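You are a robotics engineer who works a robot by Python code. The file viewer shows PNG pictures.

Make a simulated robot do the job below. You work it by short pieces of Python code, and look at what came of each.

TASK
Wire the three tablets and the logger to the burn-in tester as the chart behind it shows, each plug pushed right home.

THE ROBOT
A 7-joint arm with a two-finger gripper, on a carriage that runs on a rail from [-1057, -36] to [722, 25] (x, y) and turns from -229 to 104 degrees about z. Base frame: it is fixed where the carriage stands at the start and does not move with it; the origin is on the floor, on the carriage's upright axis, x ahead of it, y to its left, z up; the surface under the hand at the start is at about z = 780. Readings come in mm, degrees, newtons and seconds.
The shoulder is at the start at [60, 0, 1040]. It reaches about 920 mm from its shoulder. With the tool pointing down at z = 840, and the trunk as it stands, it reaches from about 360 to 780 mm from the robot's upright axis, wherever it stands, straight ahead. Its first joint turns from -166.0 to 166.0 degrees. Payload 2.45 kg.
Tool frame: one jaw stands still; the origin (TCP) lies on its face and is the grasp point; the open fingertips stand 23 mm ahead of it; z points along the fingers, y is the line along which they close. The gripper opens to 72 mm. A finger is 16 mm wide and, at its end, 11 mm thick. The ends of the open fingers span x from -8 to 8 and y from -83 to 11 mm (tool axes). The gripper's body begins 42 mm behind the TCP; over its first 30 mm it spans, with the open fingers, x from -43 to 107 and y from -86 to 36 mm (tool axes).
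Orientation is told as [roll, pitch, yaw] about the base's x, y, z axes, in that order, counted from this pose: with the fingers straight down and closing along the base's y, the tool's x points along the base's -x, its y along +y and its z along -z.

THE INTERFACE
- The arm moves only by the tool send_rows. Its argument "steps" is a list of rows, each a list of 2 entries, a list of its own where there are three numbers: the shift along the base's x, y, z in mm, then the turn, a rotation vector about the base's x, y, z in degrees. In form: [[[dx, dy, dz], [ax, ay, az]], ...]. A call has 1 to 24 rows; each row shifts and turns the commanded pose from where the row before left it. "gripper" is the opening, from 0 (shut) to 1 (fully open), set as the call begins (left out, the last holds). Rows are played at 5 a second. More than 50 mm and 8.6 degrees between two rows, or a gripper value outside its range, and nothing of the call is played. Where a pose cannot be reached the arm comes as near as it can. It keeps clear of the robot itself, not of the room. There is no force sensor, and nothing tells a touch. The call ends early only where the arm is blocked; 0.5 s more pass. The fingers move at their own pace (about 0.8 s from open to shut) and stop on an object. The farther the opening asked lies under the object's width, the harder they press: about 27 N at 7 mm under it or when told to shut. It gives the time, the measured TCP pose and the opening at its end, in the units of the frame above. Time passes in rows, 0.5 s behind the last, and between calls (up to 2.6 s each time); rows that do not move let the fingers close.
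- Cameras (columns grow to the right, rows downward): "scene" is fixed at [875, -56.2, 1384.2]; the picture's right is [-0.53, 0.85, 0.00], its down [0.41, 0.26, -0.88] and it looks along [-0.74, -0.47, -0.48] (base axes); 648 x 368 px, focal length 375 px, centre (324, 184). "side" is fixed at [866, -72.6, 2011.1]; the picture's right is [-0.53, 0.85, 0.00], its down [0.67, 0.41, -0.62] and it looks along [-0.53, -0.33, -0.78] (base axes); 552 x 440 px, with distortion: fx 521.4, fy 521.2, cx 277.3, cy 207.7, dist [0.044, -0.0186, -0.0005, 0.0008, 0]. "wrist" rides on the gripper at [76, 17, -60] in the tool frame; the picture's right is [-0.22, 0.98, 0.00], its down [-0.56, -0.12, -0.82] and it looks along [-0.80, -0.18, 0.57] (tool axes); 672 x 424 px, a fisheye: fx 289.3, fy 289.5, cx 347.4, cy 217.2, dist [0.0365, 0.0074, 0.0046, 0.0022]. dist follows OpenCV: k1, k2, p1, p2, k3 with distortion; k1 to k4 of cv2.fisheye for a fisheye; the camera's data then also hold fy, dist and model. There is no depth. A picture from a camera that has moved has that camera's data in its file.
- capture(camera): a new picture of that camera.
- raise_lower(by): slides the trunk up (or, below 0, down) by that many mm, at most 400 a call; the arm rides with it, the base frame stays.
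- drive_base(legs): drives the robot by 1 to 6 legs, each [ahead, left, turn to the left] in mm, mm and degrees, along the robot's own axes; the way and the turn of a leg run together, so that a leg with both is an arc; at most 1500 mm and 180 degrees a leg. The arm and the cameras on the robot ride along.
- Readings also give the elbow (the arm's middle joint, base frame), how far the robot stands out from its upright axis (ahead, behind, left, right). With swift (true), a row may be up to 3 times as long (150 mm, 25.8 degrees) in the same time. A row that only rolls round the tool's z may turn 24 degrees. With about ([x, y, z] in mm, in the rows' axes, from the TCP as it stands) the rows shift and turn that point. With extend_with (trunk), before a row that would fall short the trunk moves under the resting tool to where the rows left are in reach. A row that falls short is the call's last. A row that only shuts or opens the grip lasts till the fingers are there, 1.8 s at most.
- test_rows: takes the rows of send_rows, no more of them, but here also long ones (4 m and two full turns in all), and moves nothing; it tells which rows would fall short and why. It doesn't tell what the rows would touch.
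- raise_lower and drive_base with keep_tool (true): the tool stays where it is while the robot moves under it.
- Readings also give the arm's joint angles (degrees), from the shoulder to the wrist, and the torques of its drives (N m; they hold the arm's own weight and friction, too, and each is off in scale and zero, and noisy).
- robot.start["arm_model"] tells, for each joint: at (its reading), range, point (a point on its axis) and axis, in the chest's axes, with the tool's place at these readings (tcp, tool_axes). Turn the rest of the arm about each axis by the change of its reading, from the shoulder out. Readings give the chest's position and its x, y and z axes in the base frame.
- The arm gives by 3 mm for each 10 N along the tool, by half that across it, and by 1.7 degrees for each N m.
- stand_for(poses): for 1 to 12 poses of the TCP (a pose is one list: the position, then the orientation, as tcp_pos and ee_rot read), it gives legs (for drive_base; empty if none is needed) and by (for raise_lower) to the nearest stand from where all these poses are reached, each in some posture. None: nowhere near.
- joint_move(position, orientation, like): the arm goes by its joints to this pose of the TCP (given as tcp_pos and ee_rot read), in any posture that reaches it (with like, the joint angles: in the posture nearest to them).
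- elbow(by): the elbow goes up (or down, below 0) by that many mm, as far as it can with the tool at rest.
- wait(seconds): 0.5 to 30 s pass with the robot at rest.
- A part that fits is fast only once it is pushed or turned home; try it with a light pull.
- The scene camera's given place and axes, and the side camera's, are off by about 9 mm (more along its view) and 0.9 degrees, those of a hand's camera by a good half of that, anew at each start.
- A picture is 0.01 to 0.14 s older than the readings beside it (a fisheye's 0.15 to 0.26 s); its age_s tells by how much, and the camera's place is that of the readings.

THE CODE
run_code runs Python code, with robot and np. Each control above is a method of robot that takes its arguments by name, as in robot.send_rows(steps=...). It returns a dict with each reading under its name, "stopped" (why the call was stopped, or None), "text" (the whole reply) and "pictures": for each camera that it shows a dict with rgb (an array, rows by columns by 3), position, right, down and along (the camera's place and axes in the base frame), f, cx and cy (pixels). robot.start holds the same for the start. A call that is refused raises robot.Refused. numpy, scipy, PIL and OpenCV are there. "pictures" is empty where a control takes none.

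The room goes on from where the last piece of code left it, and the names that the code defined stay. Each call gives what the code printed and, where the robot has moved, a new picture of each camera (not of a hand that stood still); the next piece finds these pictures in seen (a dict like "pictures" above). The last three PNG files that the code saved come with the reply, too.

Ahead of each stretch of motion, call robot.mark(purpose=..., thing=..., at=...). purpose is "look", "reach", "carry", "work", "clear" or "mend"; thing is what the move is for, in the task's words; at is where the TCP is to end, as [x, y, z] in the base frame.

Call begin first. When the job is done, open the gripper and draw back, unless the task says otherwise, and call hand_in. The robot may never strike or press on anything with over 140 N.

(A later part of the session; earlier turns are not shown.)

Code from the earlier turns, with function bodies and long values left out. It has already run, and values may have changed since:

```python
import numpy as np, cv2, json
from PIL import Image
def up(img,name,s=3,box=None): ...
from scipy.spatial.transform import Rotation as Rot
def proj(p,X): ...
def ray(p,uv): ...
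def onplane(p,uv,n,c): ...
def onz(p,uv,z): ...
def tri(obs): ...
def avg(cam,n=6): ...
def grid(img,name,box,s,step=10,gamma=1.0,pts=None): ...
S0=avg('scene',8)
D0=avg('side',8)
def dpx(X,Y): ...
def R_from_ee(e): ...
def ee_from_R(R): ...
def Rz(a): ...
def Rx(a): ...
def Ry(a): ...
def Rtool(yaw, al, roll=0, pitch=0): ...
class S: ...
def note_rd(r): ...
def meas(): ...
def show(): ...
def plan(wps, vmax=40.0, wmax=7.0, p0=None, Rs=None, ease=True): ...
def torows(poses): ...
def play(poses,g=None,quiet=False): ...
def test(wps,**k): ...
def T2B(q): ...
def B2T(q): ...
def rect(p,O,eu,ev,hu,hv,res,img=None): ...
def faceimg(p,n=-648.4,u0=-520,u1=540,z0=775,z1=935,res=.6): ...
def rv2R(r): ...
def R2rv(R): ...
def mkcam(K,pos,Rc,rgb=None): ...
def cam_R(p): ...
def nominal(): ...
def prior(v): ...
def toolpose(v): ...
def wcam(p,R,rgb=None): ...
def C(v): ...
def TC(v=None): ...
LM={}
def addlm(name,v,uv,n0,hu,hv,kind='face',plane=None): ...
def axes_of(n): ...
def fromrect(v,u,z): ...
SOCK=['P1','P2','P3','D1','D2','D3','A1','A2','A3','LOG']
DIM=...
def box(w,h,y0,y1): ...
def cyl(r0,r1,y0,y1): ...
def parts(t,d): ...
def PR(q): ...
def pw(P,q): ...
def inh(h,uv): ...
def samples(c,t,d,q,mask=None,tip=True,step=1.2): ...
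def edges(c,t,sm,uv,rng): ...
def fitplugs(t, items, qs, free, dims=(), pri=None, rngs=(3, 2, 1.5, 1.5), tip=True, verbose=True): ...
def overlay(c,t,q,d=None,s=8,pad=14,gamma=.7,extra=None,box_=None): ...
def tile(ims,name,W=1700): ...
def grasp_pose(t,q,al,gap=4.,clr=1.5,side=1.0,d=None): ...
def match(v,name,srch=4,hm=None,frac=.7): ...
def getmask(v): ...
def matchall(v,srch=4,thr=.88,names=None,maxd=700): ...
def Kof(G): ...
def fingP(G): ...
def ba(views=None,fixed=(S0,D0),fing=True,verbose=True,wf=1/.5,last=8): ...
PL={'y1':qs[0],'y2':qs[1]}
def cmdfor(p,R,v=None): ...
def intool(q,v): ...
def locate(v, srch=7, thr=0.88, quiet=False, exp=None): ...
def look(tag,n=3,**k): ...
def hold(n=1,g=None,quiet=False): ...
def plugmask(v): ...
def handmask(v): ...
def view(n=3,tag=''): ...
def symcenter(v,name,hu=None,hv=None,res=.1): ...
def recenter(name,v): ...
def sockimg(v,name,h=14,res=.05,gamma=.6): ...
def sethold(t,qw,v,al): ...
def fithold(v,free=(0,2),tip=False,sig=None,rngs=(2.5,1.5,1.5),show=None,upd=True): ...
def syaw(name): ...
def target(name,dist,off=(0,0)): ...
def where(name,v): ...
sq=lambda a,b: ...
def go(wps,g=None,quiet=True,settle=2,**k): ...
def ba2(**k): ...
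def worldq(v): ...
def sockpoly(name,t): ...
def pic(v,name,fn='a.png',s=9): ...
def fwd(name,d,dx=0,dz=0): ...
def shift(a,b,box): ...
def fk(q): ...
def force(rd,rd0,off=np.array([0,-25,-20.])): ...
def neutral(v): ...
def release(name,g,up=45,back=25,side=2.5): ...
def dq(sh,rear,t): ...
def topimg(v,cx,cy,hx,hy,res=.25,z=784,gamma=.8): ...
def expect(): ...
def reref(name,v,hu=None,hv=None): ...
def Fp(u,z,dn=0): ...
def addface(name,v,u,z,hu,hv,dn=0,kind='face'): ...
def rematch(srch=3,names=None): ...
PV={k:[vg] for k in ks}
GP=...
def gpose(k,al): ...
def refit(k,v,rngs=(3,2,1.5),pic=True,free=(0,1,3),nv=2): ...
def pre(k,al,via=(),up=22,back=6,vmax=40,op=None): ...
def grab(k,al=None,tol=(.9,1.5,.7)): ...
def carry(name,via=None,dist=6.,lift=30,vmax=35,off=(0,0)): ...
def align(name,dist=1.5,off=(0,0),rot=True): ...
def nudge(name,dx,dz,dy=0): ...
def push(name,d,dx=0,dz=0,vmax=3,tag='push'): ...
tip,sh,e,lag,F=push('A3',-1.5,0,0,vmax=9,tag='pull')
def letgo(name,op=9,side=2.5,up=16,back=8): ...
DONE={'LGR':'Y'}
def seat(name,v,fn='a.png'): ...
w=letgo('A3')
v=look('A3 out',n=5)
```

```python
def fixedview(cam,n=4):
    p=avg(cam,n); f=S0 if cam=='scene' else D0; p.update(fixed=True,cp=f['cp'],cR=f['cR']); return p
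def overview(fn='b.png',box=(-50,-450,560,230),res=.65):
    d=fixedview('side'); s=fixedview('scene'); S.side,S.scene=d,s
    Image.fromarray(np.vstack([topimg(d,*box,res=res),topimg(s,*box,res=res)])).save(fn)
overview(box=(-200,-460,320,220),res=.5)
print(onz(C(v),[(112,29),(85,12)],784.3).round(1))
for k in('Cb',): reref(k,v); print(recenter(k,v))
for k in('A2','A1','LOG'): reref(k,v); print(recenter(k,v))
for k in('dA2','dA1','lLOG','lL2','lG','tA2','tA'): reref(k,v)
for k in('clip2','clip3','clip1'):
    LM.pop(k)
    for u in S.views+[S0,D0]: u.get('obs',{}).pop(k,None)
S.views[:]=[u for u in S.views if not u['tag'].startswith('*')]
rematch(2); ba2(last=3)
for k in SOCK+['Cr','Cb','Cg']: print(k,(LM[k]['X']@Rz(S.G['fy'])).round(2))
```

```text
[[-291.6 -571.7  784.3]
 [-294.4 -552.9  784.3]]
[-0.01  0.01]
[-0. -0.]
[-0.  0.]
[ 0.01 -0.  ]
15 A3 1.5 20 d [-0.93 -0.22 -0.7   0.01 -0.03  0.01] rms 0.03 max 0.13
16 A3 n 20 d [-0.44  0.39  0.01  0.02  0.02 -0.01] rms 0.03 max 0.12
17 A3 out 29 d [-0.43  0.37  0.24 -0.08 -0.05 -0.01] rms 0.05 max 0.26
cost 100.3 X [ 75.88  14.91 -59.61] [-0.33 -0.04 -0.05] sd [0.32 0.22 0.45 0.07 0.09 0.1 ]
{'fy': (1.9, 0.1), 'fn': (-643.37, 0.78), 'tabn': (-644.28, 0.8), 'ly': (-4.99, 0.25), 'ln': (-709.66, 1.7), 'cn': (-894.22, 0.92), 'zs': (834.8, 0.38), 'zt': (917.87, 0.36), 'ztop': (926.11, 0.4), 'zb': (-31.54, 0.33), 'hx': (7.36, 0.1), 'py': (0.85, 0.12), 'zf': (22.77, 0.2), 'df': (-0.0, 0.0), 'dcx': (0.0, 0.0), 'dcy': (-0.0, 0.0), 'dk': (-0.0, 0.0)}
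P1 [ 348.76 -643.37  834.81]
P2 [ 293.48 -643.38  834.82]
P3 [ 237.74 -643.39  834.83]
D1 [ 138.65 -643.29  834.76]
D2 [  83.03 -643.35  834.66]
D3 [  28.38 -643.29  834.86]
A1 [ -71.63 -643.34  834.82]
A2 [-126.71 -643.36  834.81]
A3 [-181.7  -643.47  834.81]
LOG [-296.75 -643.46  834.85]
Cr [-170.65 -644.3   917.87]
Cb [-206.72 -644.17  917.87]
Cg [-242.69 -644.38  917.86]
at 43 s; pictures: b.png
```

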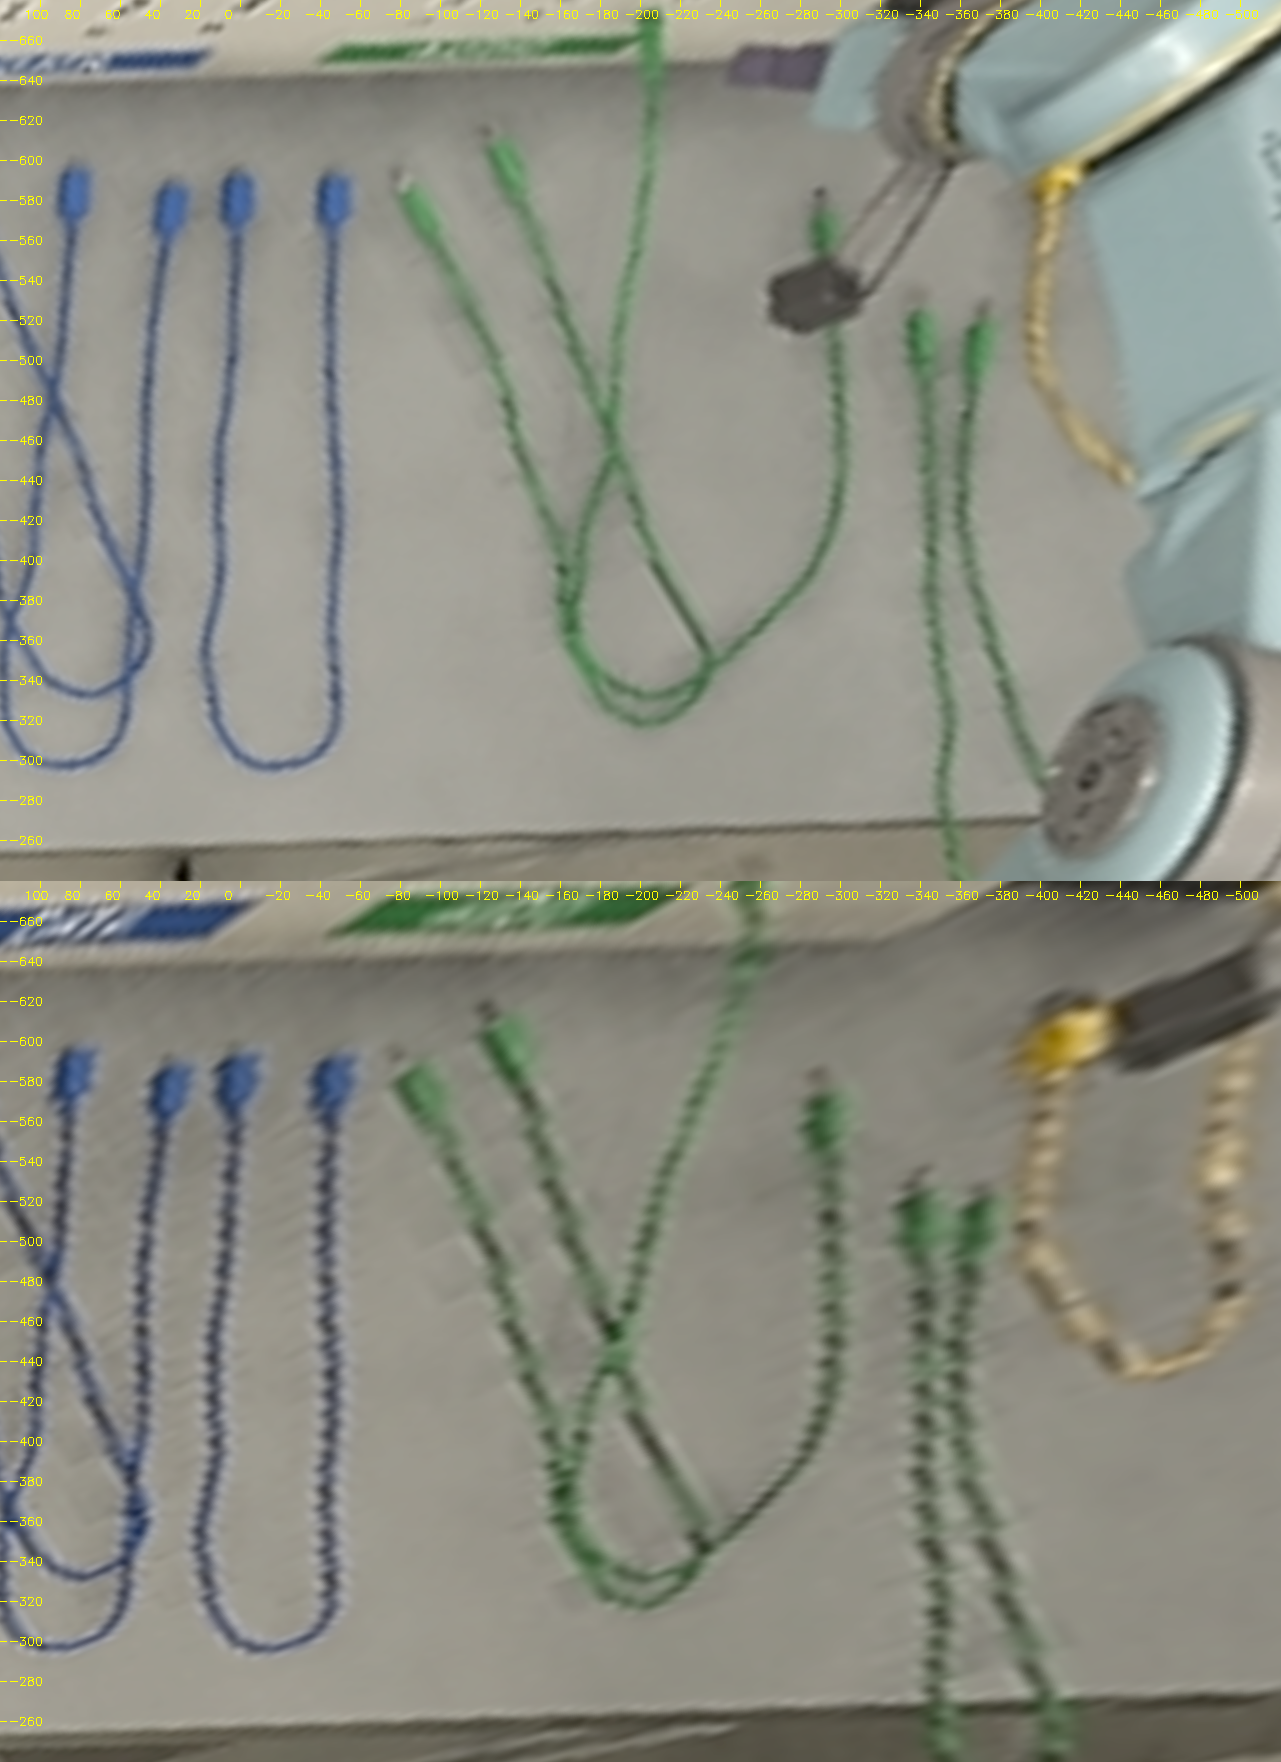

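```python
S.thing='green audio plug for tablet C'
PV['g4']=[]; refit('g4',v,pic=False,nv=1)
def pre(k,al=33,via=(),up=22,back=6,vmax=40,op=None):
    t=k[0].upper(); gp,gR=gpose(k,al); S.al=al
    robot.mark(purpose='reach',thing=S.thing,at=gp.round().tolist())
    go(list(via)+[cmdfor(gp+Rz(PL[k][3])@[0,back,up],gR)],g=(DIM[t]['w']+(op or GP[t]['op']))/72,vmax=vmax,settle=3)
    v=look(k+' pre'); refit(k,v); return v
v=pre('g4',via=[(np.array([-262,-552,885.]),Rtool(4,31))])
```

```text
fit [(78, 0.27)] [[-290.97, -572.64, 784.29, 6.05, 0.0, 0.0]] {}
  moved [ 0.62 -0.26  0.    3.63  0.    0.  ]
loc g4 pre 19 true [-290.59 -543.71  825.71] -cmd [-1.38 -1.24 -0.72] [ 0.06 -0.08  0.29] -read [ 0.53 -0.48 -1.33 -0.04 -0.09  0.06] rms 0.03 sd [0.11 0.06 0.06]
fit [(78, 0.32), (73, 0.26)] [[-291.15, -572.54, 784.29, 5.41, 0.0, 0.0]] {}
  moved [-0.18  0.09  0.   -0.63  0.    0.  ]
at 45 s; pictures: scene, wrist, side, a.png
```

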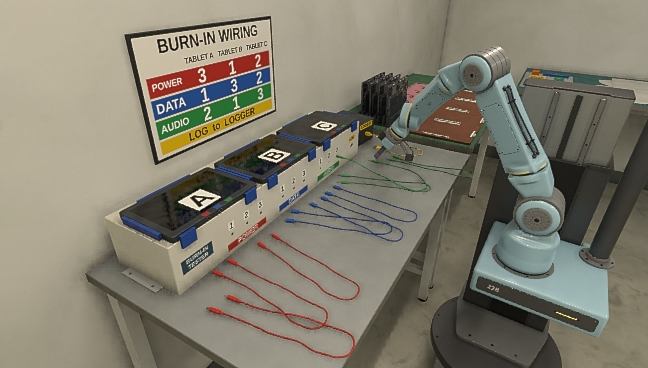

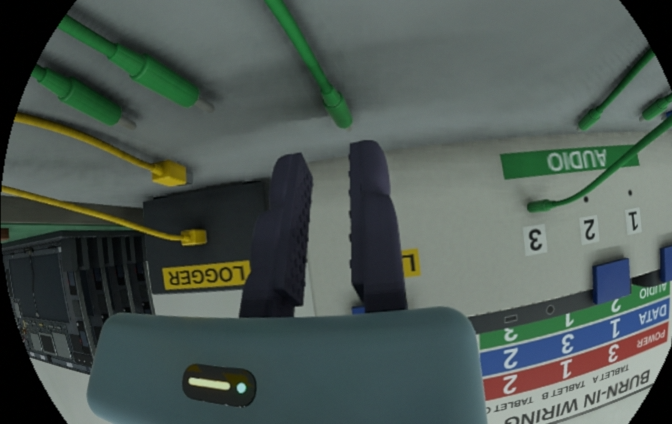

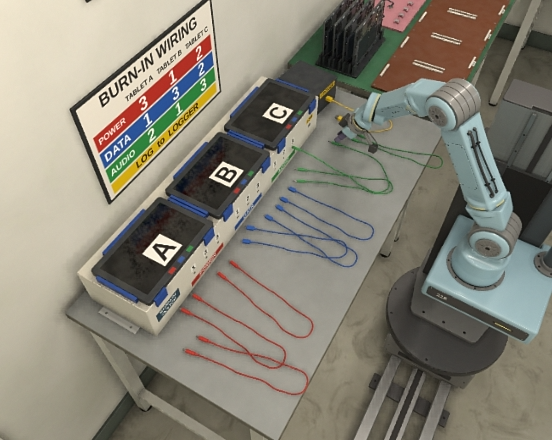

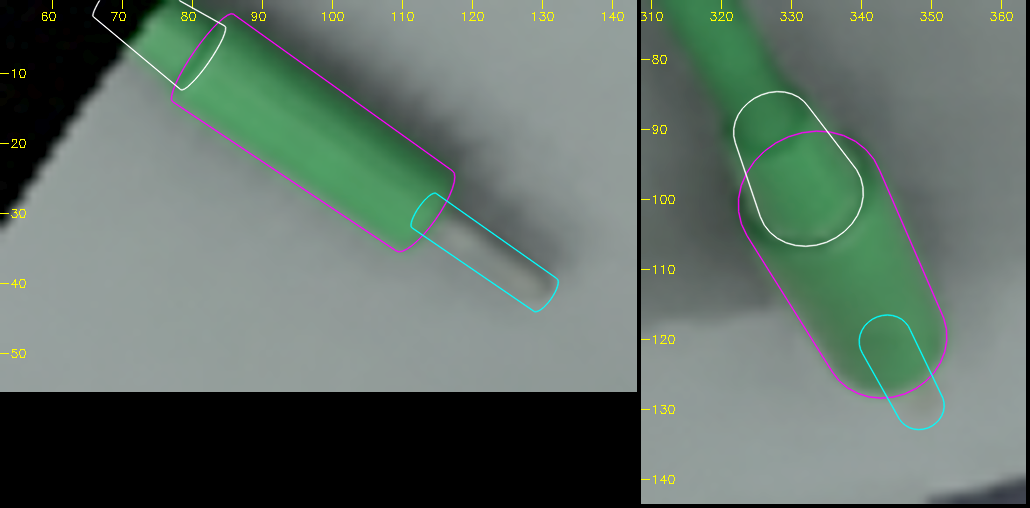

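```python
DIM['G']['w']=8.0
def grab(k,al=None,dz=0):
    t=k[0].upper(); al=S.al if al is None else al; gp,gR=gpose(k,al); gp=gp+[0,0,dz]
    go([cmdfor(gp,gR)],vmax=14,settle=1)
    hold(2,0.0,True); show(); v=look(k+' shut',quiet=True)
    e=(v['tp']-gp)@Rz(PL[k][3]); print('  tcp-goal',e.round(2),'n',len(v['obs']))
    q=PL[k].copy(); tp,tR=toolpose(v); q[:3]+=tR[:,1]*(-DIM[t]['w']/2+.2-tR[:,1]@(q[:3]-tp))
    sethold(t,q,v,al); S.q0=S.held['q'].copy(); S.vshut=v
    fithold(v,free=(0,2,4),sig=[1,.3,1,1,1,1],show='a.png',upd=False); return e
e=grab('g4')
if e[2]<1.2 and 6.5<S.rd['grip_width']<9.5:
    v=carry('Cg',dist=25,off=(12,-12),via=[(S.p+[0,0,35],S.R)]); where('Cg',v)
    fithold(v,free=(0,2,4),sig=[1,.3,1,1,1,1],show='a.png')
    Image.fromarray(faceimg(C(v),n=S.G['fn'],u0=-370,u1=0,res=.22)).save('c.png')
```

```text
t 47.4 tcp [-287.4 -549.2  804.5] dev [-0.47 -1.   -0.66] [0.25 0.02 0.12] w 8.6 stop None q [90.5, 29.6, -21.5, 111.9, 64.0, 27.1, -91.7] tq [-1.38, -16.19, -2.96, -7.05, 0.19, -0.21, -0.1]
  tcp-goal [ 1.37 -0.56 -0.61] n 18
held [ -3.8  -22.22 -19.52   0.    -0.09   0.  ] [ 0.12 -0.09 -0.1 ]
fit [(33, 0.19)] [[-3.5, -22.22, -19.72, 0.0, 2.2, 0.0]] {}
t 49.5 tcp [-209.6 -588.6  928.8] dev [-2.18  0.14  2.07] [0.14 0.18 0.26] w 8.6 stop None q [66.2, 25.9, -41.3, 97.8, 31.7, 41.1, -51.7] tq [-0.67, -14.49, -4.43, -8.17, 0.16, -0.58, -0.14]
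loc Cg 25 30 true [-208.54 -589.28  927.17] -cmd [-1.12 -0.54  0.43] [0.18 0.09 0.34] -read [ 0.89  0.05 -0.93  0.   -0.07  0.02] rms 0.06 sd [0.05 0.04 0.04]
   tip [ 10.97  26.17 -10.27] shoulder [ 10.93  40.17 -10.25] yaw,pitch,roll [0.17 0.05 0.07]
fit [(34, 0.16)] [[-3.47, -22.22, -19.63, 0.0, 2.0, 0.0]] {}
at 50 s; pictures: scene, wrist, side, a.png, c.png
```

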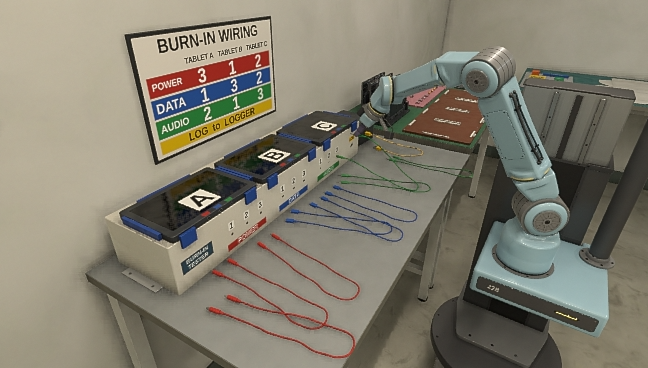

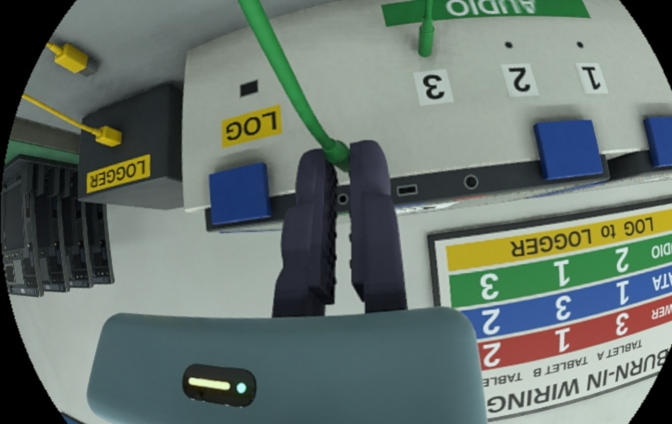

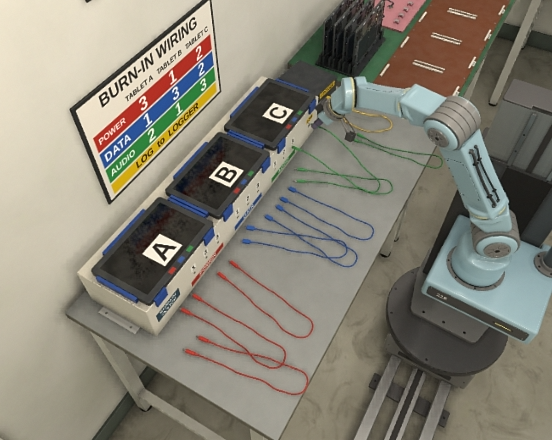

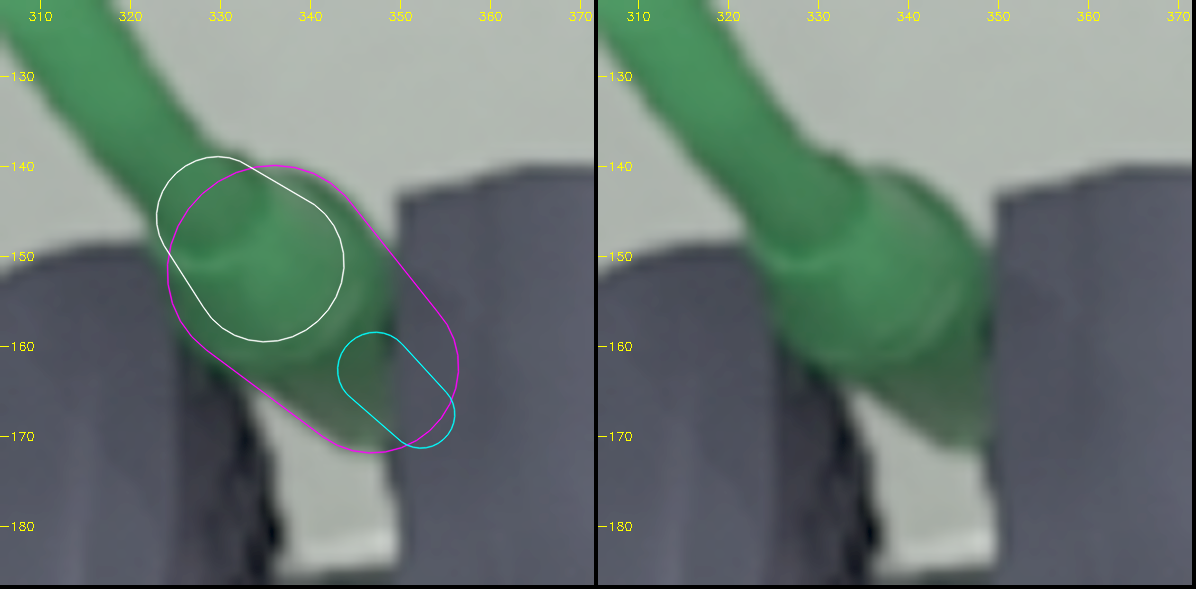

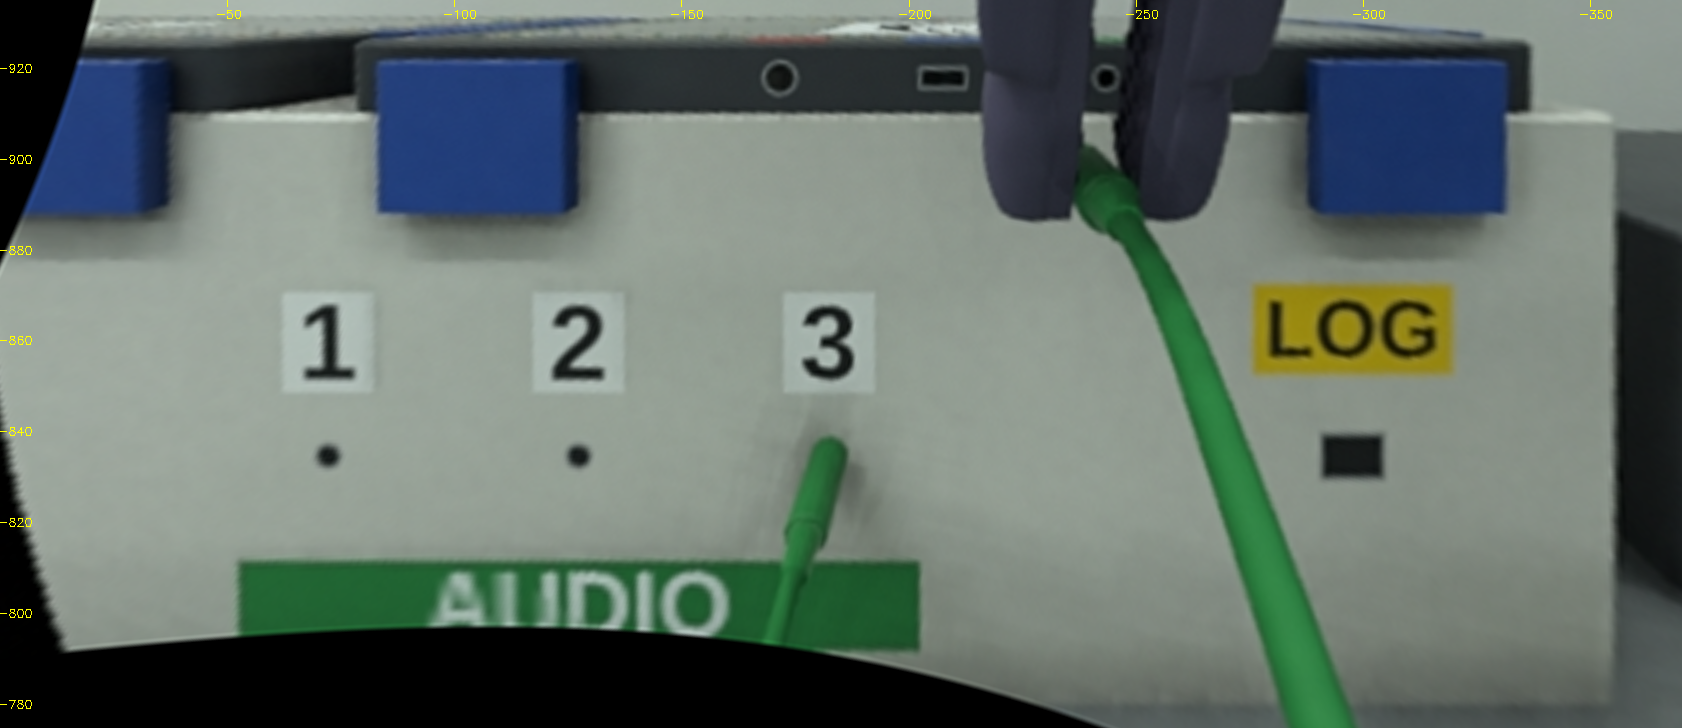

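```python
v=S.views[-1]; print(symcenter(v,'Cg',3.4,3.4)[1],'Cg' in v['obs'])
reref('Cr',v); print(recenter('Cr',v))
for fr,sg in(((0,2,4),[1,.3,1,1,10,1]),((0,2,3,4),[1,.3,1,10,10,1]),((0,1,2,4),[1,3,1,10,10,1])):
    q=fithold(v,free=fr,sig=sg,upd=False); print(pw(np.array([[0,-14,0.]]),q).round(2))
q=fithold(v,free=(0,2,4),sig=[1,.3,1,1,10,1],upd=False)
c=wcam(np.zeros(3),S.held['RL'],v['rgb'])
rear=pw(cyl(4,4,23,23)[:32],q); bootend=pw(cyl(2.3,2.3,32,32)[:32],q)
tile(list(overlay(c,'G',q,pad=10,s=14,gamma=.6,extra=[rear,bootend])),'a.png')
```

```text
[-0.0630392  -0.06739108] False
[-0.02  0.02]
fit [(34, 0.18)] [[-3.46, -22.22, -19.66, 0.0, 2.13, 0.0]] {}
[[ -3.46 -36.21 -20.18]]
fit [(35, 0.14)] [[-3.3, -22.22, -19.53, 0.54, 1.66, 0.0]] {}
[[ -3.16 -36.21 -19.93]]
fit [(33, 0.11)] [[-3.05, -20.31, -19.21, 0.0, 2.65, 0.0]] {}
[[ -3.05 -34.29 -19.86]]
fit [(34, 0.18)] [[-3.46, -22.22, -19.66, 0.0, 2.13, 0.0]] {}
at 50 s; pictures: a.png
```

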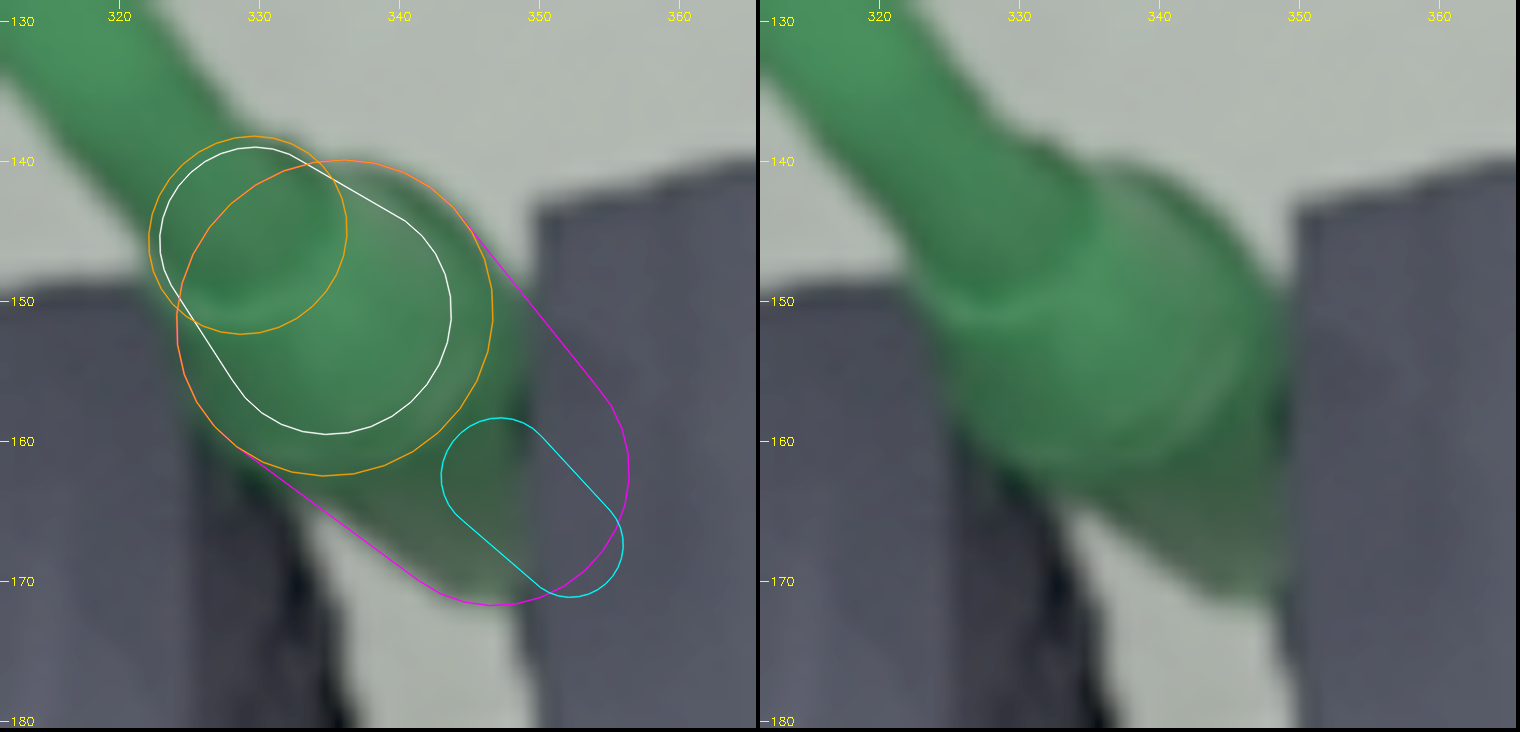

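```python
S.held['q']=q
def step(name,dist,off=(0,-.15),rot=False,gain=1.,via=None,vmax=6):
    t=S.held['t']; v=S.views[-1]; pt,Rt=target(name,DIM[t]['Lt']+dist,off); p,R=cmdfor(pt,Rt); Rw=Rz(syaw(name))
    if not rot:
        tip,sh,e=where(name,v,False); p=S.p+Rw@np.array([(off[0]-tip[0])*gain,dist-tip[1],(off[1]-tip[2])*gain]); R=S.R
    go(([(p+Rw@[0,via,0],R)] if via else [])+[(p,R)],vmax=vmax,settle=3); v=look(name+' %g'%dist,quiet=True); S.rd0=S.rd; S.bias=v['tp']-S.p
    print('step',dist,'bias',S.bias.round(2),'n',len(v['obs']),'q',S.rd['joint angles']); return where(name,v)
def where(name,v,pr=True):
    h=S.held; tp,tR=toolpose(v); M=tR@h['RL'].T; Rw=Rz(syaw(name)); Lt=DIM[h['t']]['Lt']
    sh,tip=(tp+pw(np.array([[0,0,0],[0,-Lt,0.]]),h['q'])@M.T-LM[name]['X'])@Rw
    e=Rot.from_matrix(Rw.T@M@PR(h['q'])).as_euler('ZXY',degrees=True)
    if pr: print('   tip',tip.round(2),'shoulder',sh.round(2),'yaw,pitch,roll',e.round(2))
    return tip,sh,e
S.tmouth=S.rd['time_s']+.1
step('Cg',5.5,rot=True,via=8,vmax=12)
fithold(S.views[-1],free=(0,2,4),sig=[1,.3,1,1,10,1],upd=False)
step('Cg',1.2); pic(S.views[-1],'Cg',s=11)
```

```text
step 5.5 bias [-1.99 -0.11  0.05] n 29 q [69.3, 27.6, -39.9, 93.8, 33.2, 42.2, -53.4]
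   tip [-0.7   6.06 -0.75] shoulder [-0.74 20.06 -0.67] yaw,pitch,roll [ 0.17  0.32 -0.14]
fit [(36, 0.15)] [[-3.5, -22.22, -19.19, 0.0, 0.86, 0.0]] {}
step 1.2 bias [-1.97 -0.55 -0.68] n 27 q [69.5, 28.3, -39.8, 92.7, 33.1, 42.7, -53.1]
   tip [-0.    0.77 -0.88] shoulder [-0.04 14.77 -0.8 ] yaw,pitch,roll [ 0.16  0.33 -0.12]
at 52 s; pictures: scene, wrist, side, a.png
```

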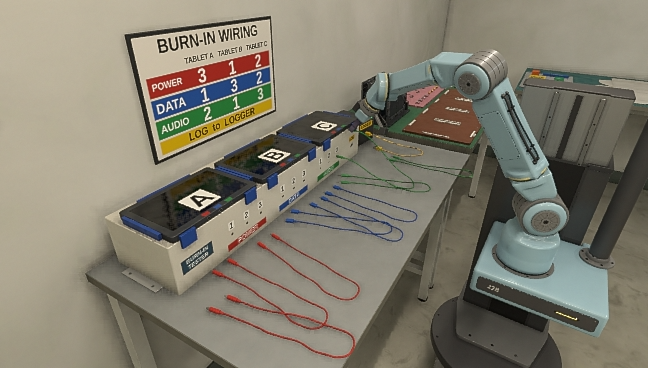

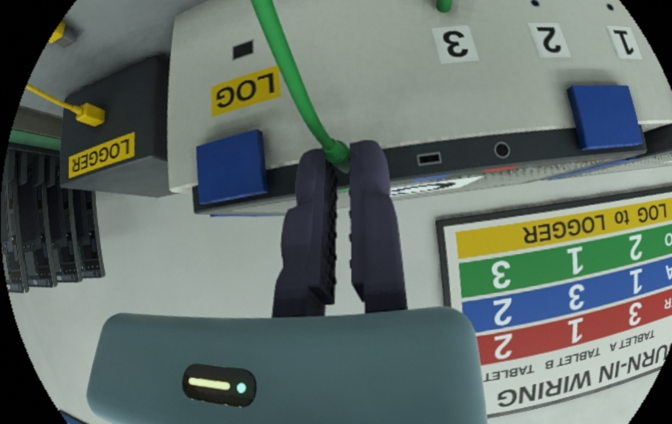

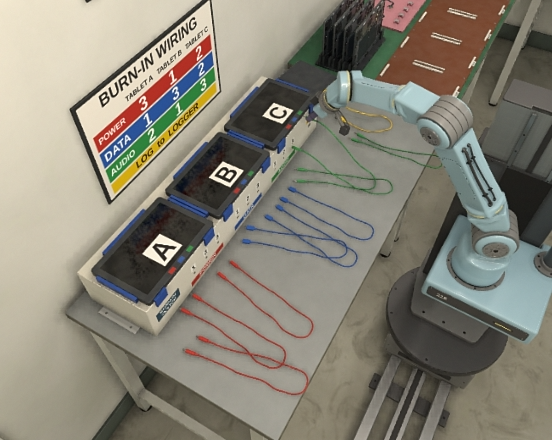

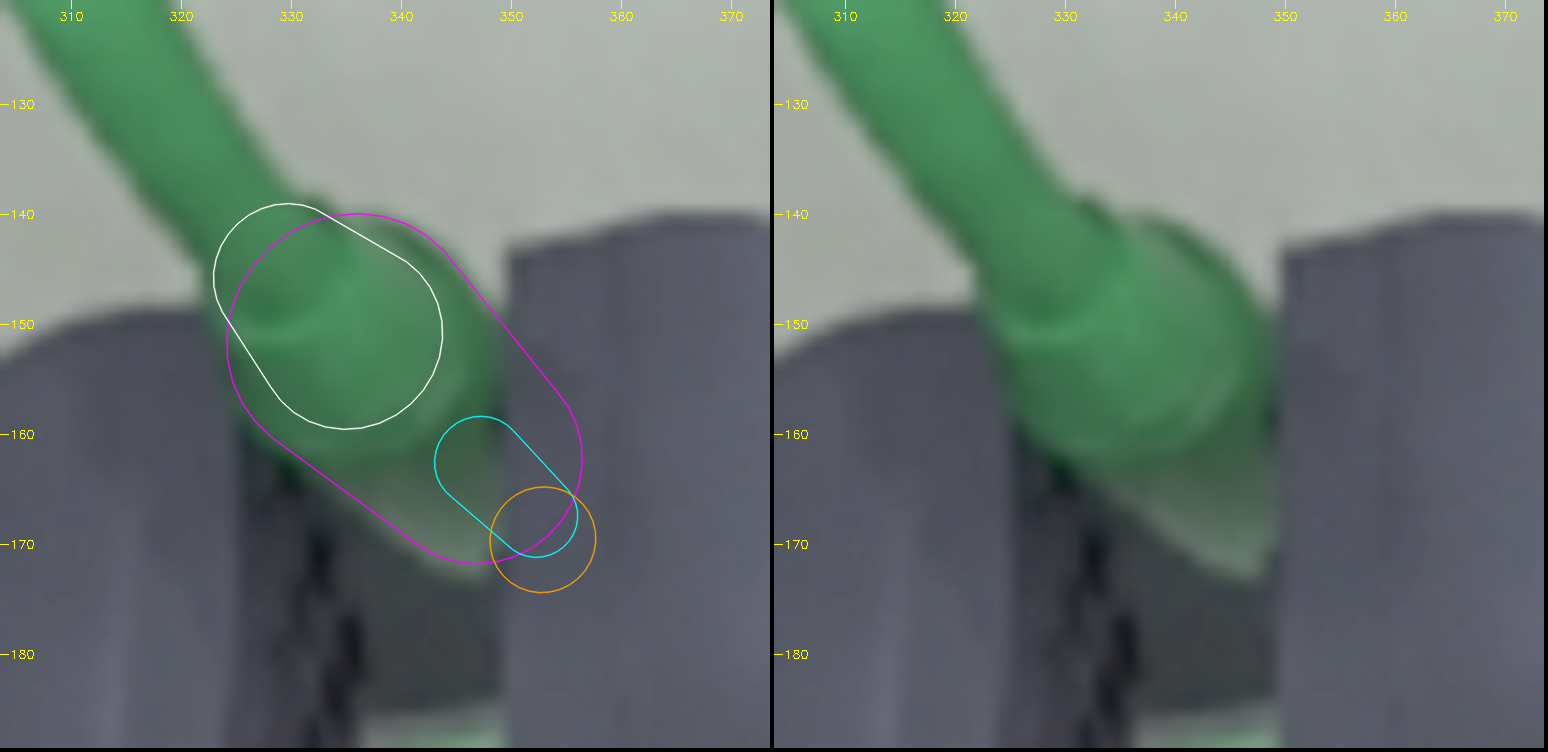

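```python
S.held['q'][[2,4]]=[-19.42,1.5]
tip,sh,e=where('Cg',S.views[-1])
robot.mark(purpose='work',thing='green plug into tablet C',at=fwd('Cg',sh[1]).round().tolist())
def enter(name,tip,d=4.,off=(0,0)):
    Rw=Rz(syaw(name)); a=min(max(tip[1]-.1,.3),1.5); p1=S.p+Rw@[off[0]-tip[0],-a,off[1]-tip[2]]; rest=tip[1]+d-a
    play([(p1,S.R),(p1+Rw@[0,-.25*rest,0],S.R),(p1+Rw@[0,-.6*rest,0],S.R)]+[(p1+Rw@[0,-rest,0],S.R)]*3,None,True)
    v=look('*'+name+' in',n=2,quiet=True); lag=(v['tp']-S.p-S.bias)@Rw; F=force(S.rd,S.rd0)[0]@Rw
    print('in lag',lag.round(2),'F',F.round(1)); return where(name,v)+(lag,F)
tip,sh,e,lag,F=enter('Cg',tip); fithold(S.views[-1],free=(0,2,4),sig=[1,.3,1,1,10,1],upd=False); pic(S.views[-1],'Cg',s=11)
```

```text
tip [-0.    0.78 -0.48] shoulder [-0.04 14.78 -0.56] yaw,pitch,roll [ 0.16 -0.29 -0.12]
in lag [0.19 0.6  0.13] F [ 1.6 -2.8  0.4]
   tip [ 0.04 -3.43  0.21] shoulder [ 0.07 10.57  0.11] yaw,pitch,roll [-0.11 -0.41 -0.19]
fit [(35, 0.11)] [[-3.49, -22.22, -19.16, 0.0, 0.79, 0.0]] {}
at 53 s; pictures: scene, wrist, side, a.png
```

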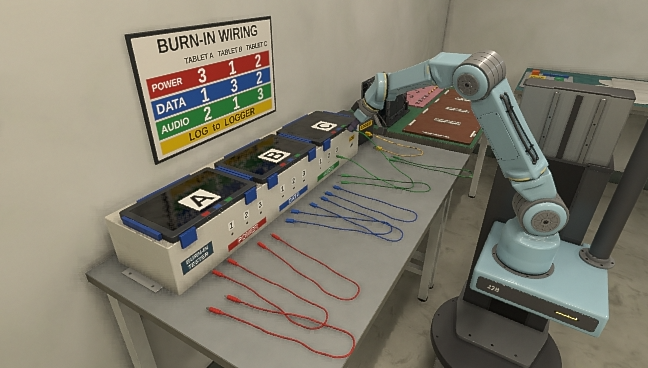

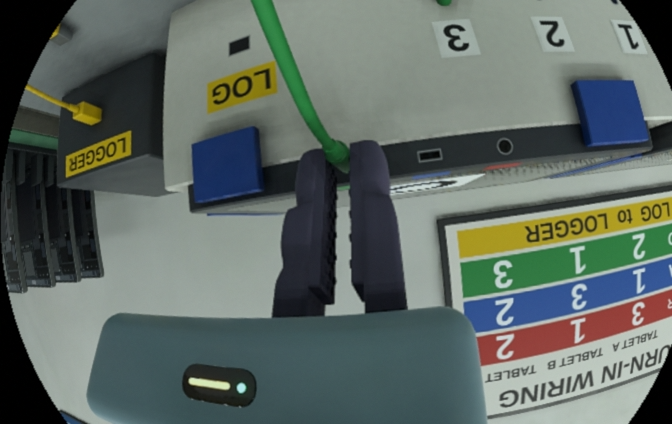

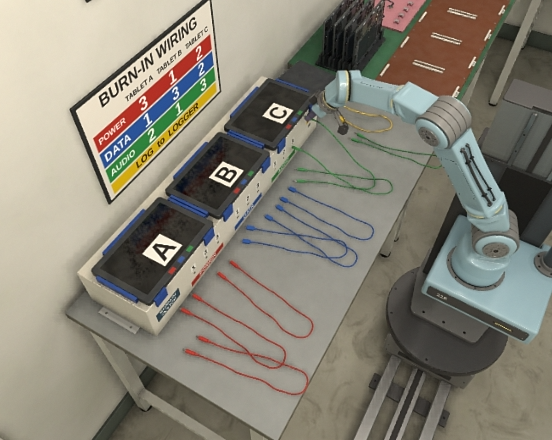

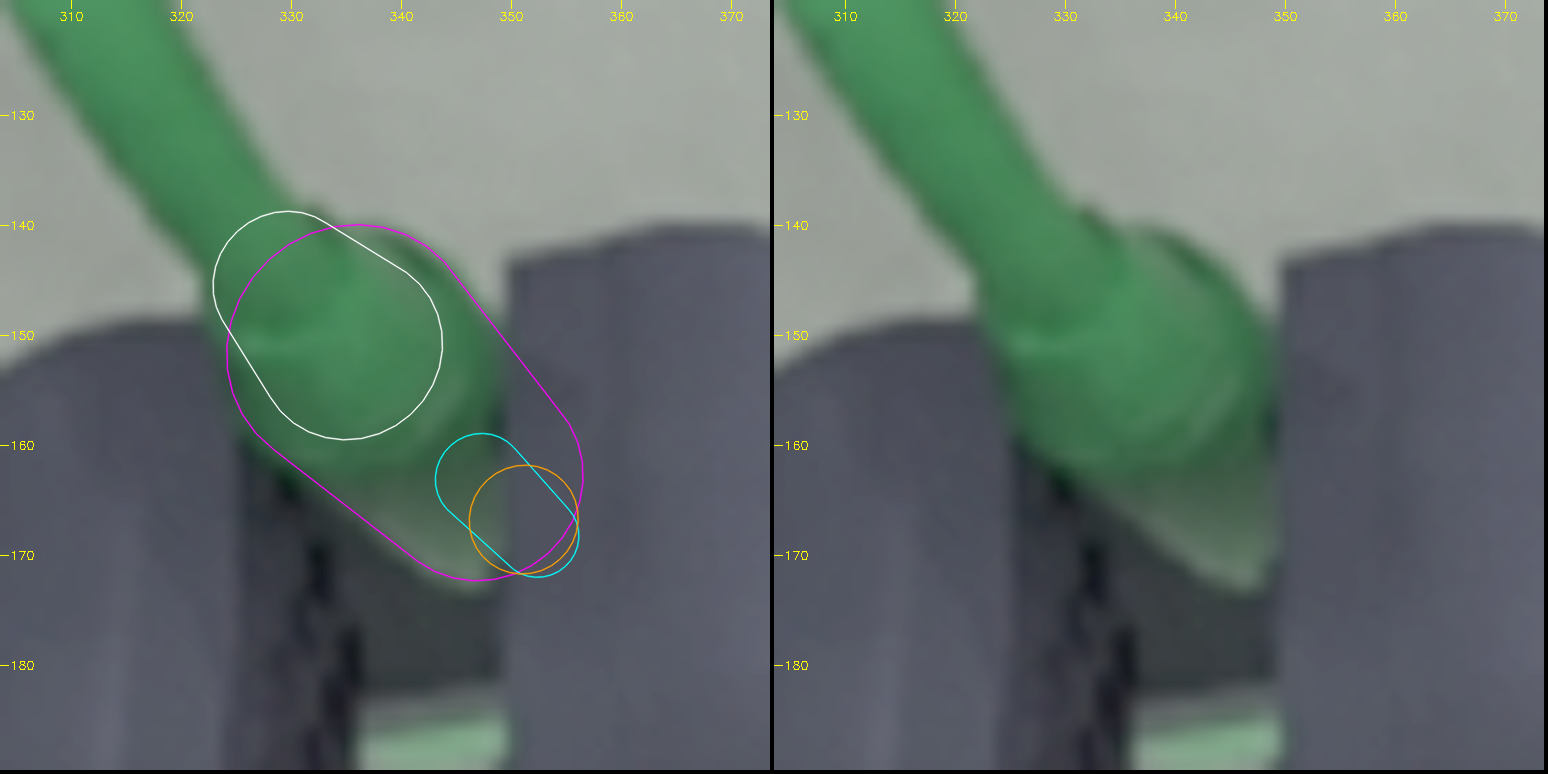

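```python
def home(name,sh,lag,press=6.5,pull=2.4):
    tip,sh,e,lag,F=push(name,sh[1]+press-lag[1],0,-.5*np.clip(sh[2],-.6,.6),vmax=5,tag='home'); v=S.views[-1]
    print('   tab res',{k:(proj(C(v),LM[k]['X'])[0]-u).round(1).tolist() for k,u in v['obs'].items() if LM[k]['kind']=='tab'})
    fithold(v,free=(0,2,4),sig=[1,.3,1,1,10,1],upd=False); s0=sh[1]
    if sh[1]>.9: print('NOT HOME'); return False,sh,lag
    tip,sh,e,lag,F=push(name,-(lag[1]+pull),0,0,vmax=9,tag='pull'); ok=sh[1]-s0<.45 and lag[1]<-1.2
    print('HOLDS' if ok else 'SLIPPED'); return ok,sh,lag
ok,sh,lag=home('Cg',sh,lag)
```

```text
home lag [0.2  6.11 0.57] F [ -3.3 -22.4   2.2] w 8.6
   tip [  0.12 -14.15   0.1 ] shoulder [ 0.15 -0.15  0.18] yaw,pitch,roll [-0.12  0.32 -0.43]
   tab res {'Cb': [-0.4, -0.1], 'Cr': [0.0, -0.0]}
fit [(35, 0.15)] [[-3.47, -22.22, -19.17, 0.0, 0.84, 0.0]] {}
pull lag [ 0.29 -1.68 -0.02] F [-1.1  4.9  1.3] w 8.6
   tip [  0.13 -13.8    0.26] shoulder [0.14 0.2  0.07] yaw,pitch,roll [-0.04 -0.8  -0.03]
HOLDS
at 55 s; pictures: scene, wrist, side
```

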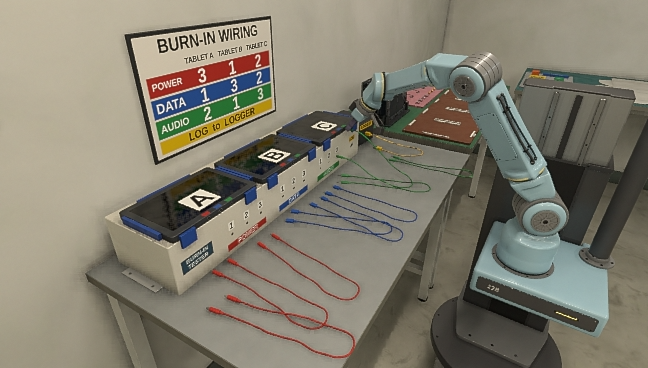

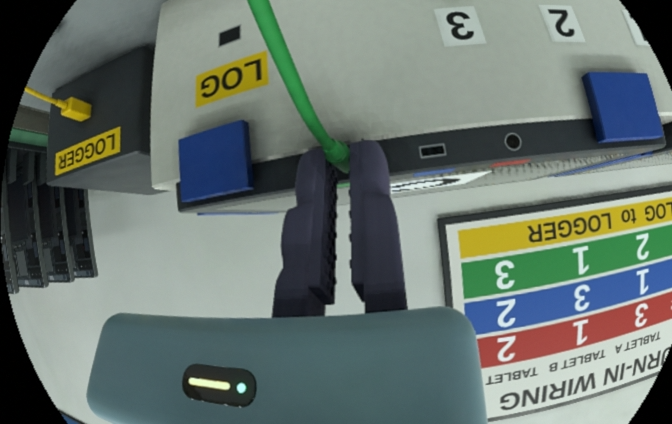

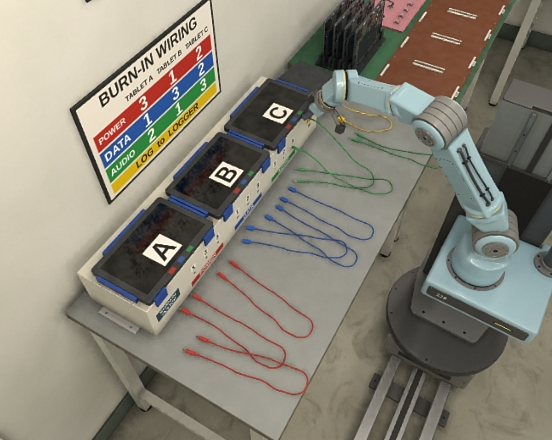

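```python
w=letgo('Cg')
go(w+[(S.p+[12,32,42],Rtool(2,27))],vmax=30)
v=look('Cg out',n=3); seat('Cg',v); print({k:(proj(C(v),LM[k]['X'])[0]-u).round(1).tolist() for k,u in v['obs'].items() if LM[k]['kind']=='tab'})
S.thing='blue data plug for DATA 3'
robot.mark(purpose='reach',thing=S.thing,at=[48,-520,885])
go([([-60,-535,940],Rtool(0,20)),([48,-520,885],Rtool(-3,15))],g=21/72,settle=3)
v=look('b4 look',n=5); print(list(v['obs'])); vb=v
Image.fromarray(np.vstack([topimg(v,60,-570,185,70,.22),faceimg(C(v),n=S.G['fn'],u0=-130,u1=240,res=.22)])).save('c.png')
```

```text
loc Cg out 30 true [-205.47 -596.74  977.18] -cmd [-2.58 -1.   -1.95] [0.05 0.08 0.43] -read [-1.71 -0.12 -0.11 -0.01 -0.11  0.01] rms 0.12 sd [0.05 0.05 0.06]
seat Cg [-0.11 -0.31  0.  ] yaw 0.9 n [63]
{'Cb': [-0.2, 0.0], 'Cr': [-0.2, 0.0]}
loc b4 look 17 true [  47.2  -521.74  883.24] -cmd [-0.8  -1.74 -1.76] [ 0.06 -0.17  0.3 ] -read [ 0.37  0.42 -0.23 -0.03  0.07 -0.12] rms 0.3 sd [0.13 0.09 0.14]
['LOG', 'lLOG', 'A2', 'dA3', 'bA-', 'tA', 'lGG', 'dA2', 'bD+', 'P3', 'bP-', 'lLO', 'lL', 'lG', 'tA2', 'lL2', 'c6']
at 61 s; pictures: scene, wrist, side, a.png, c.png
```

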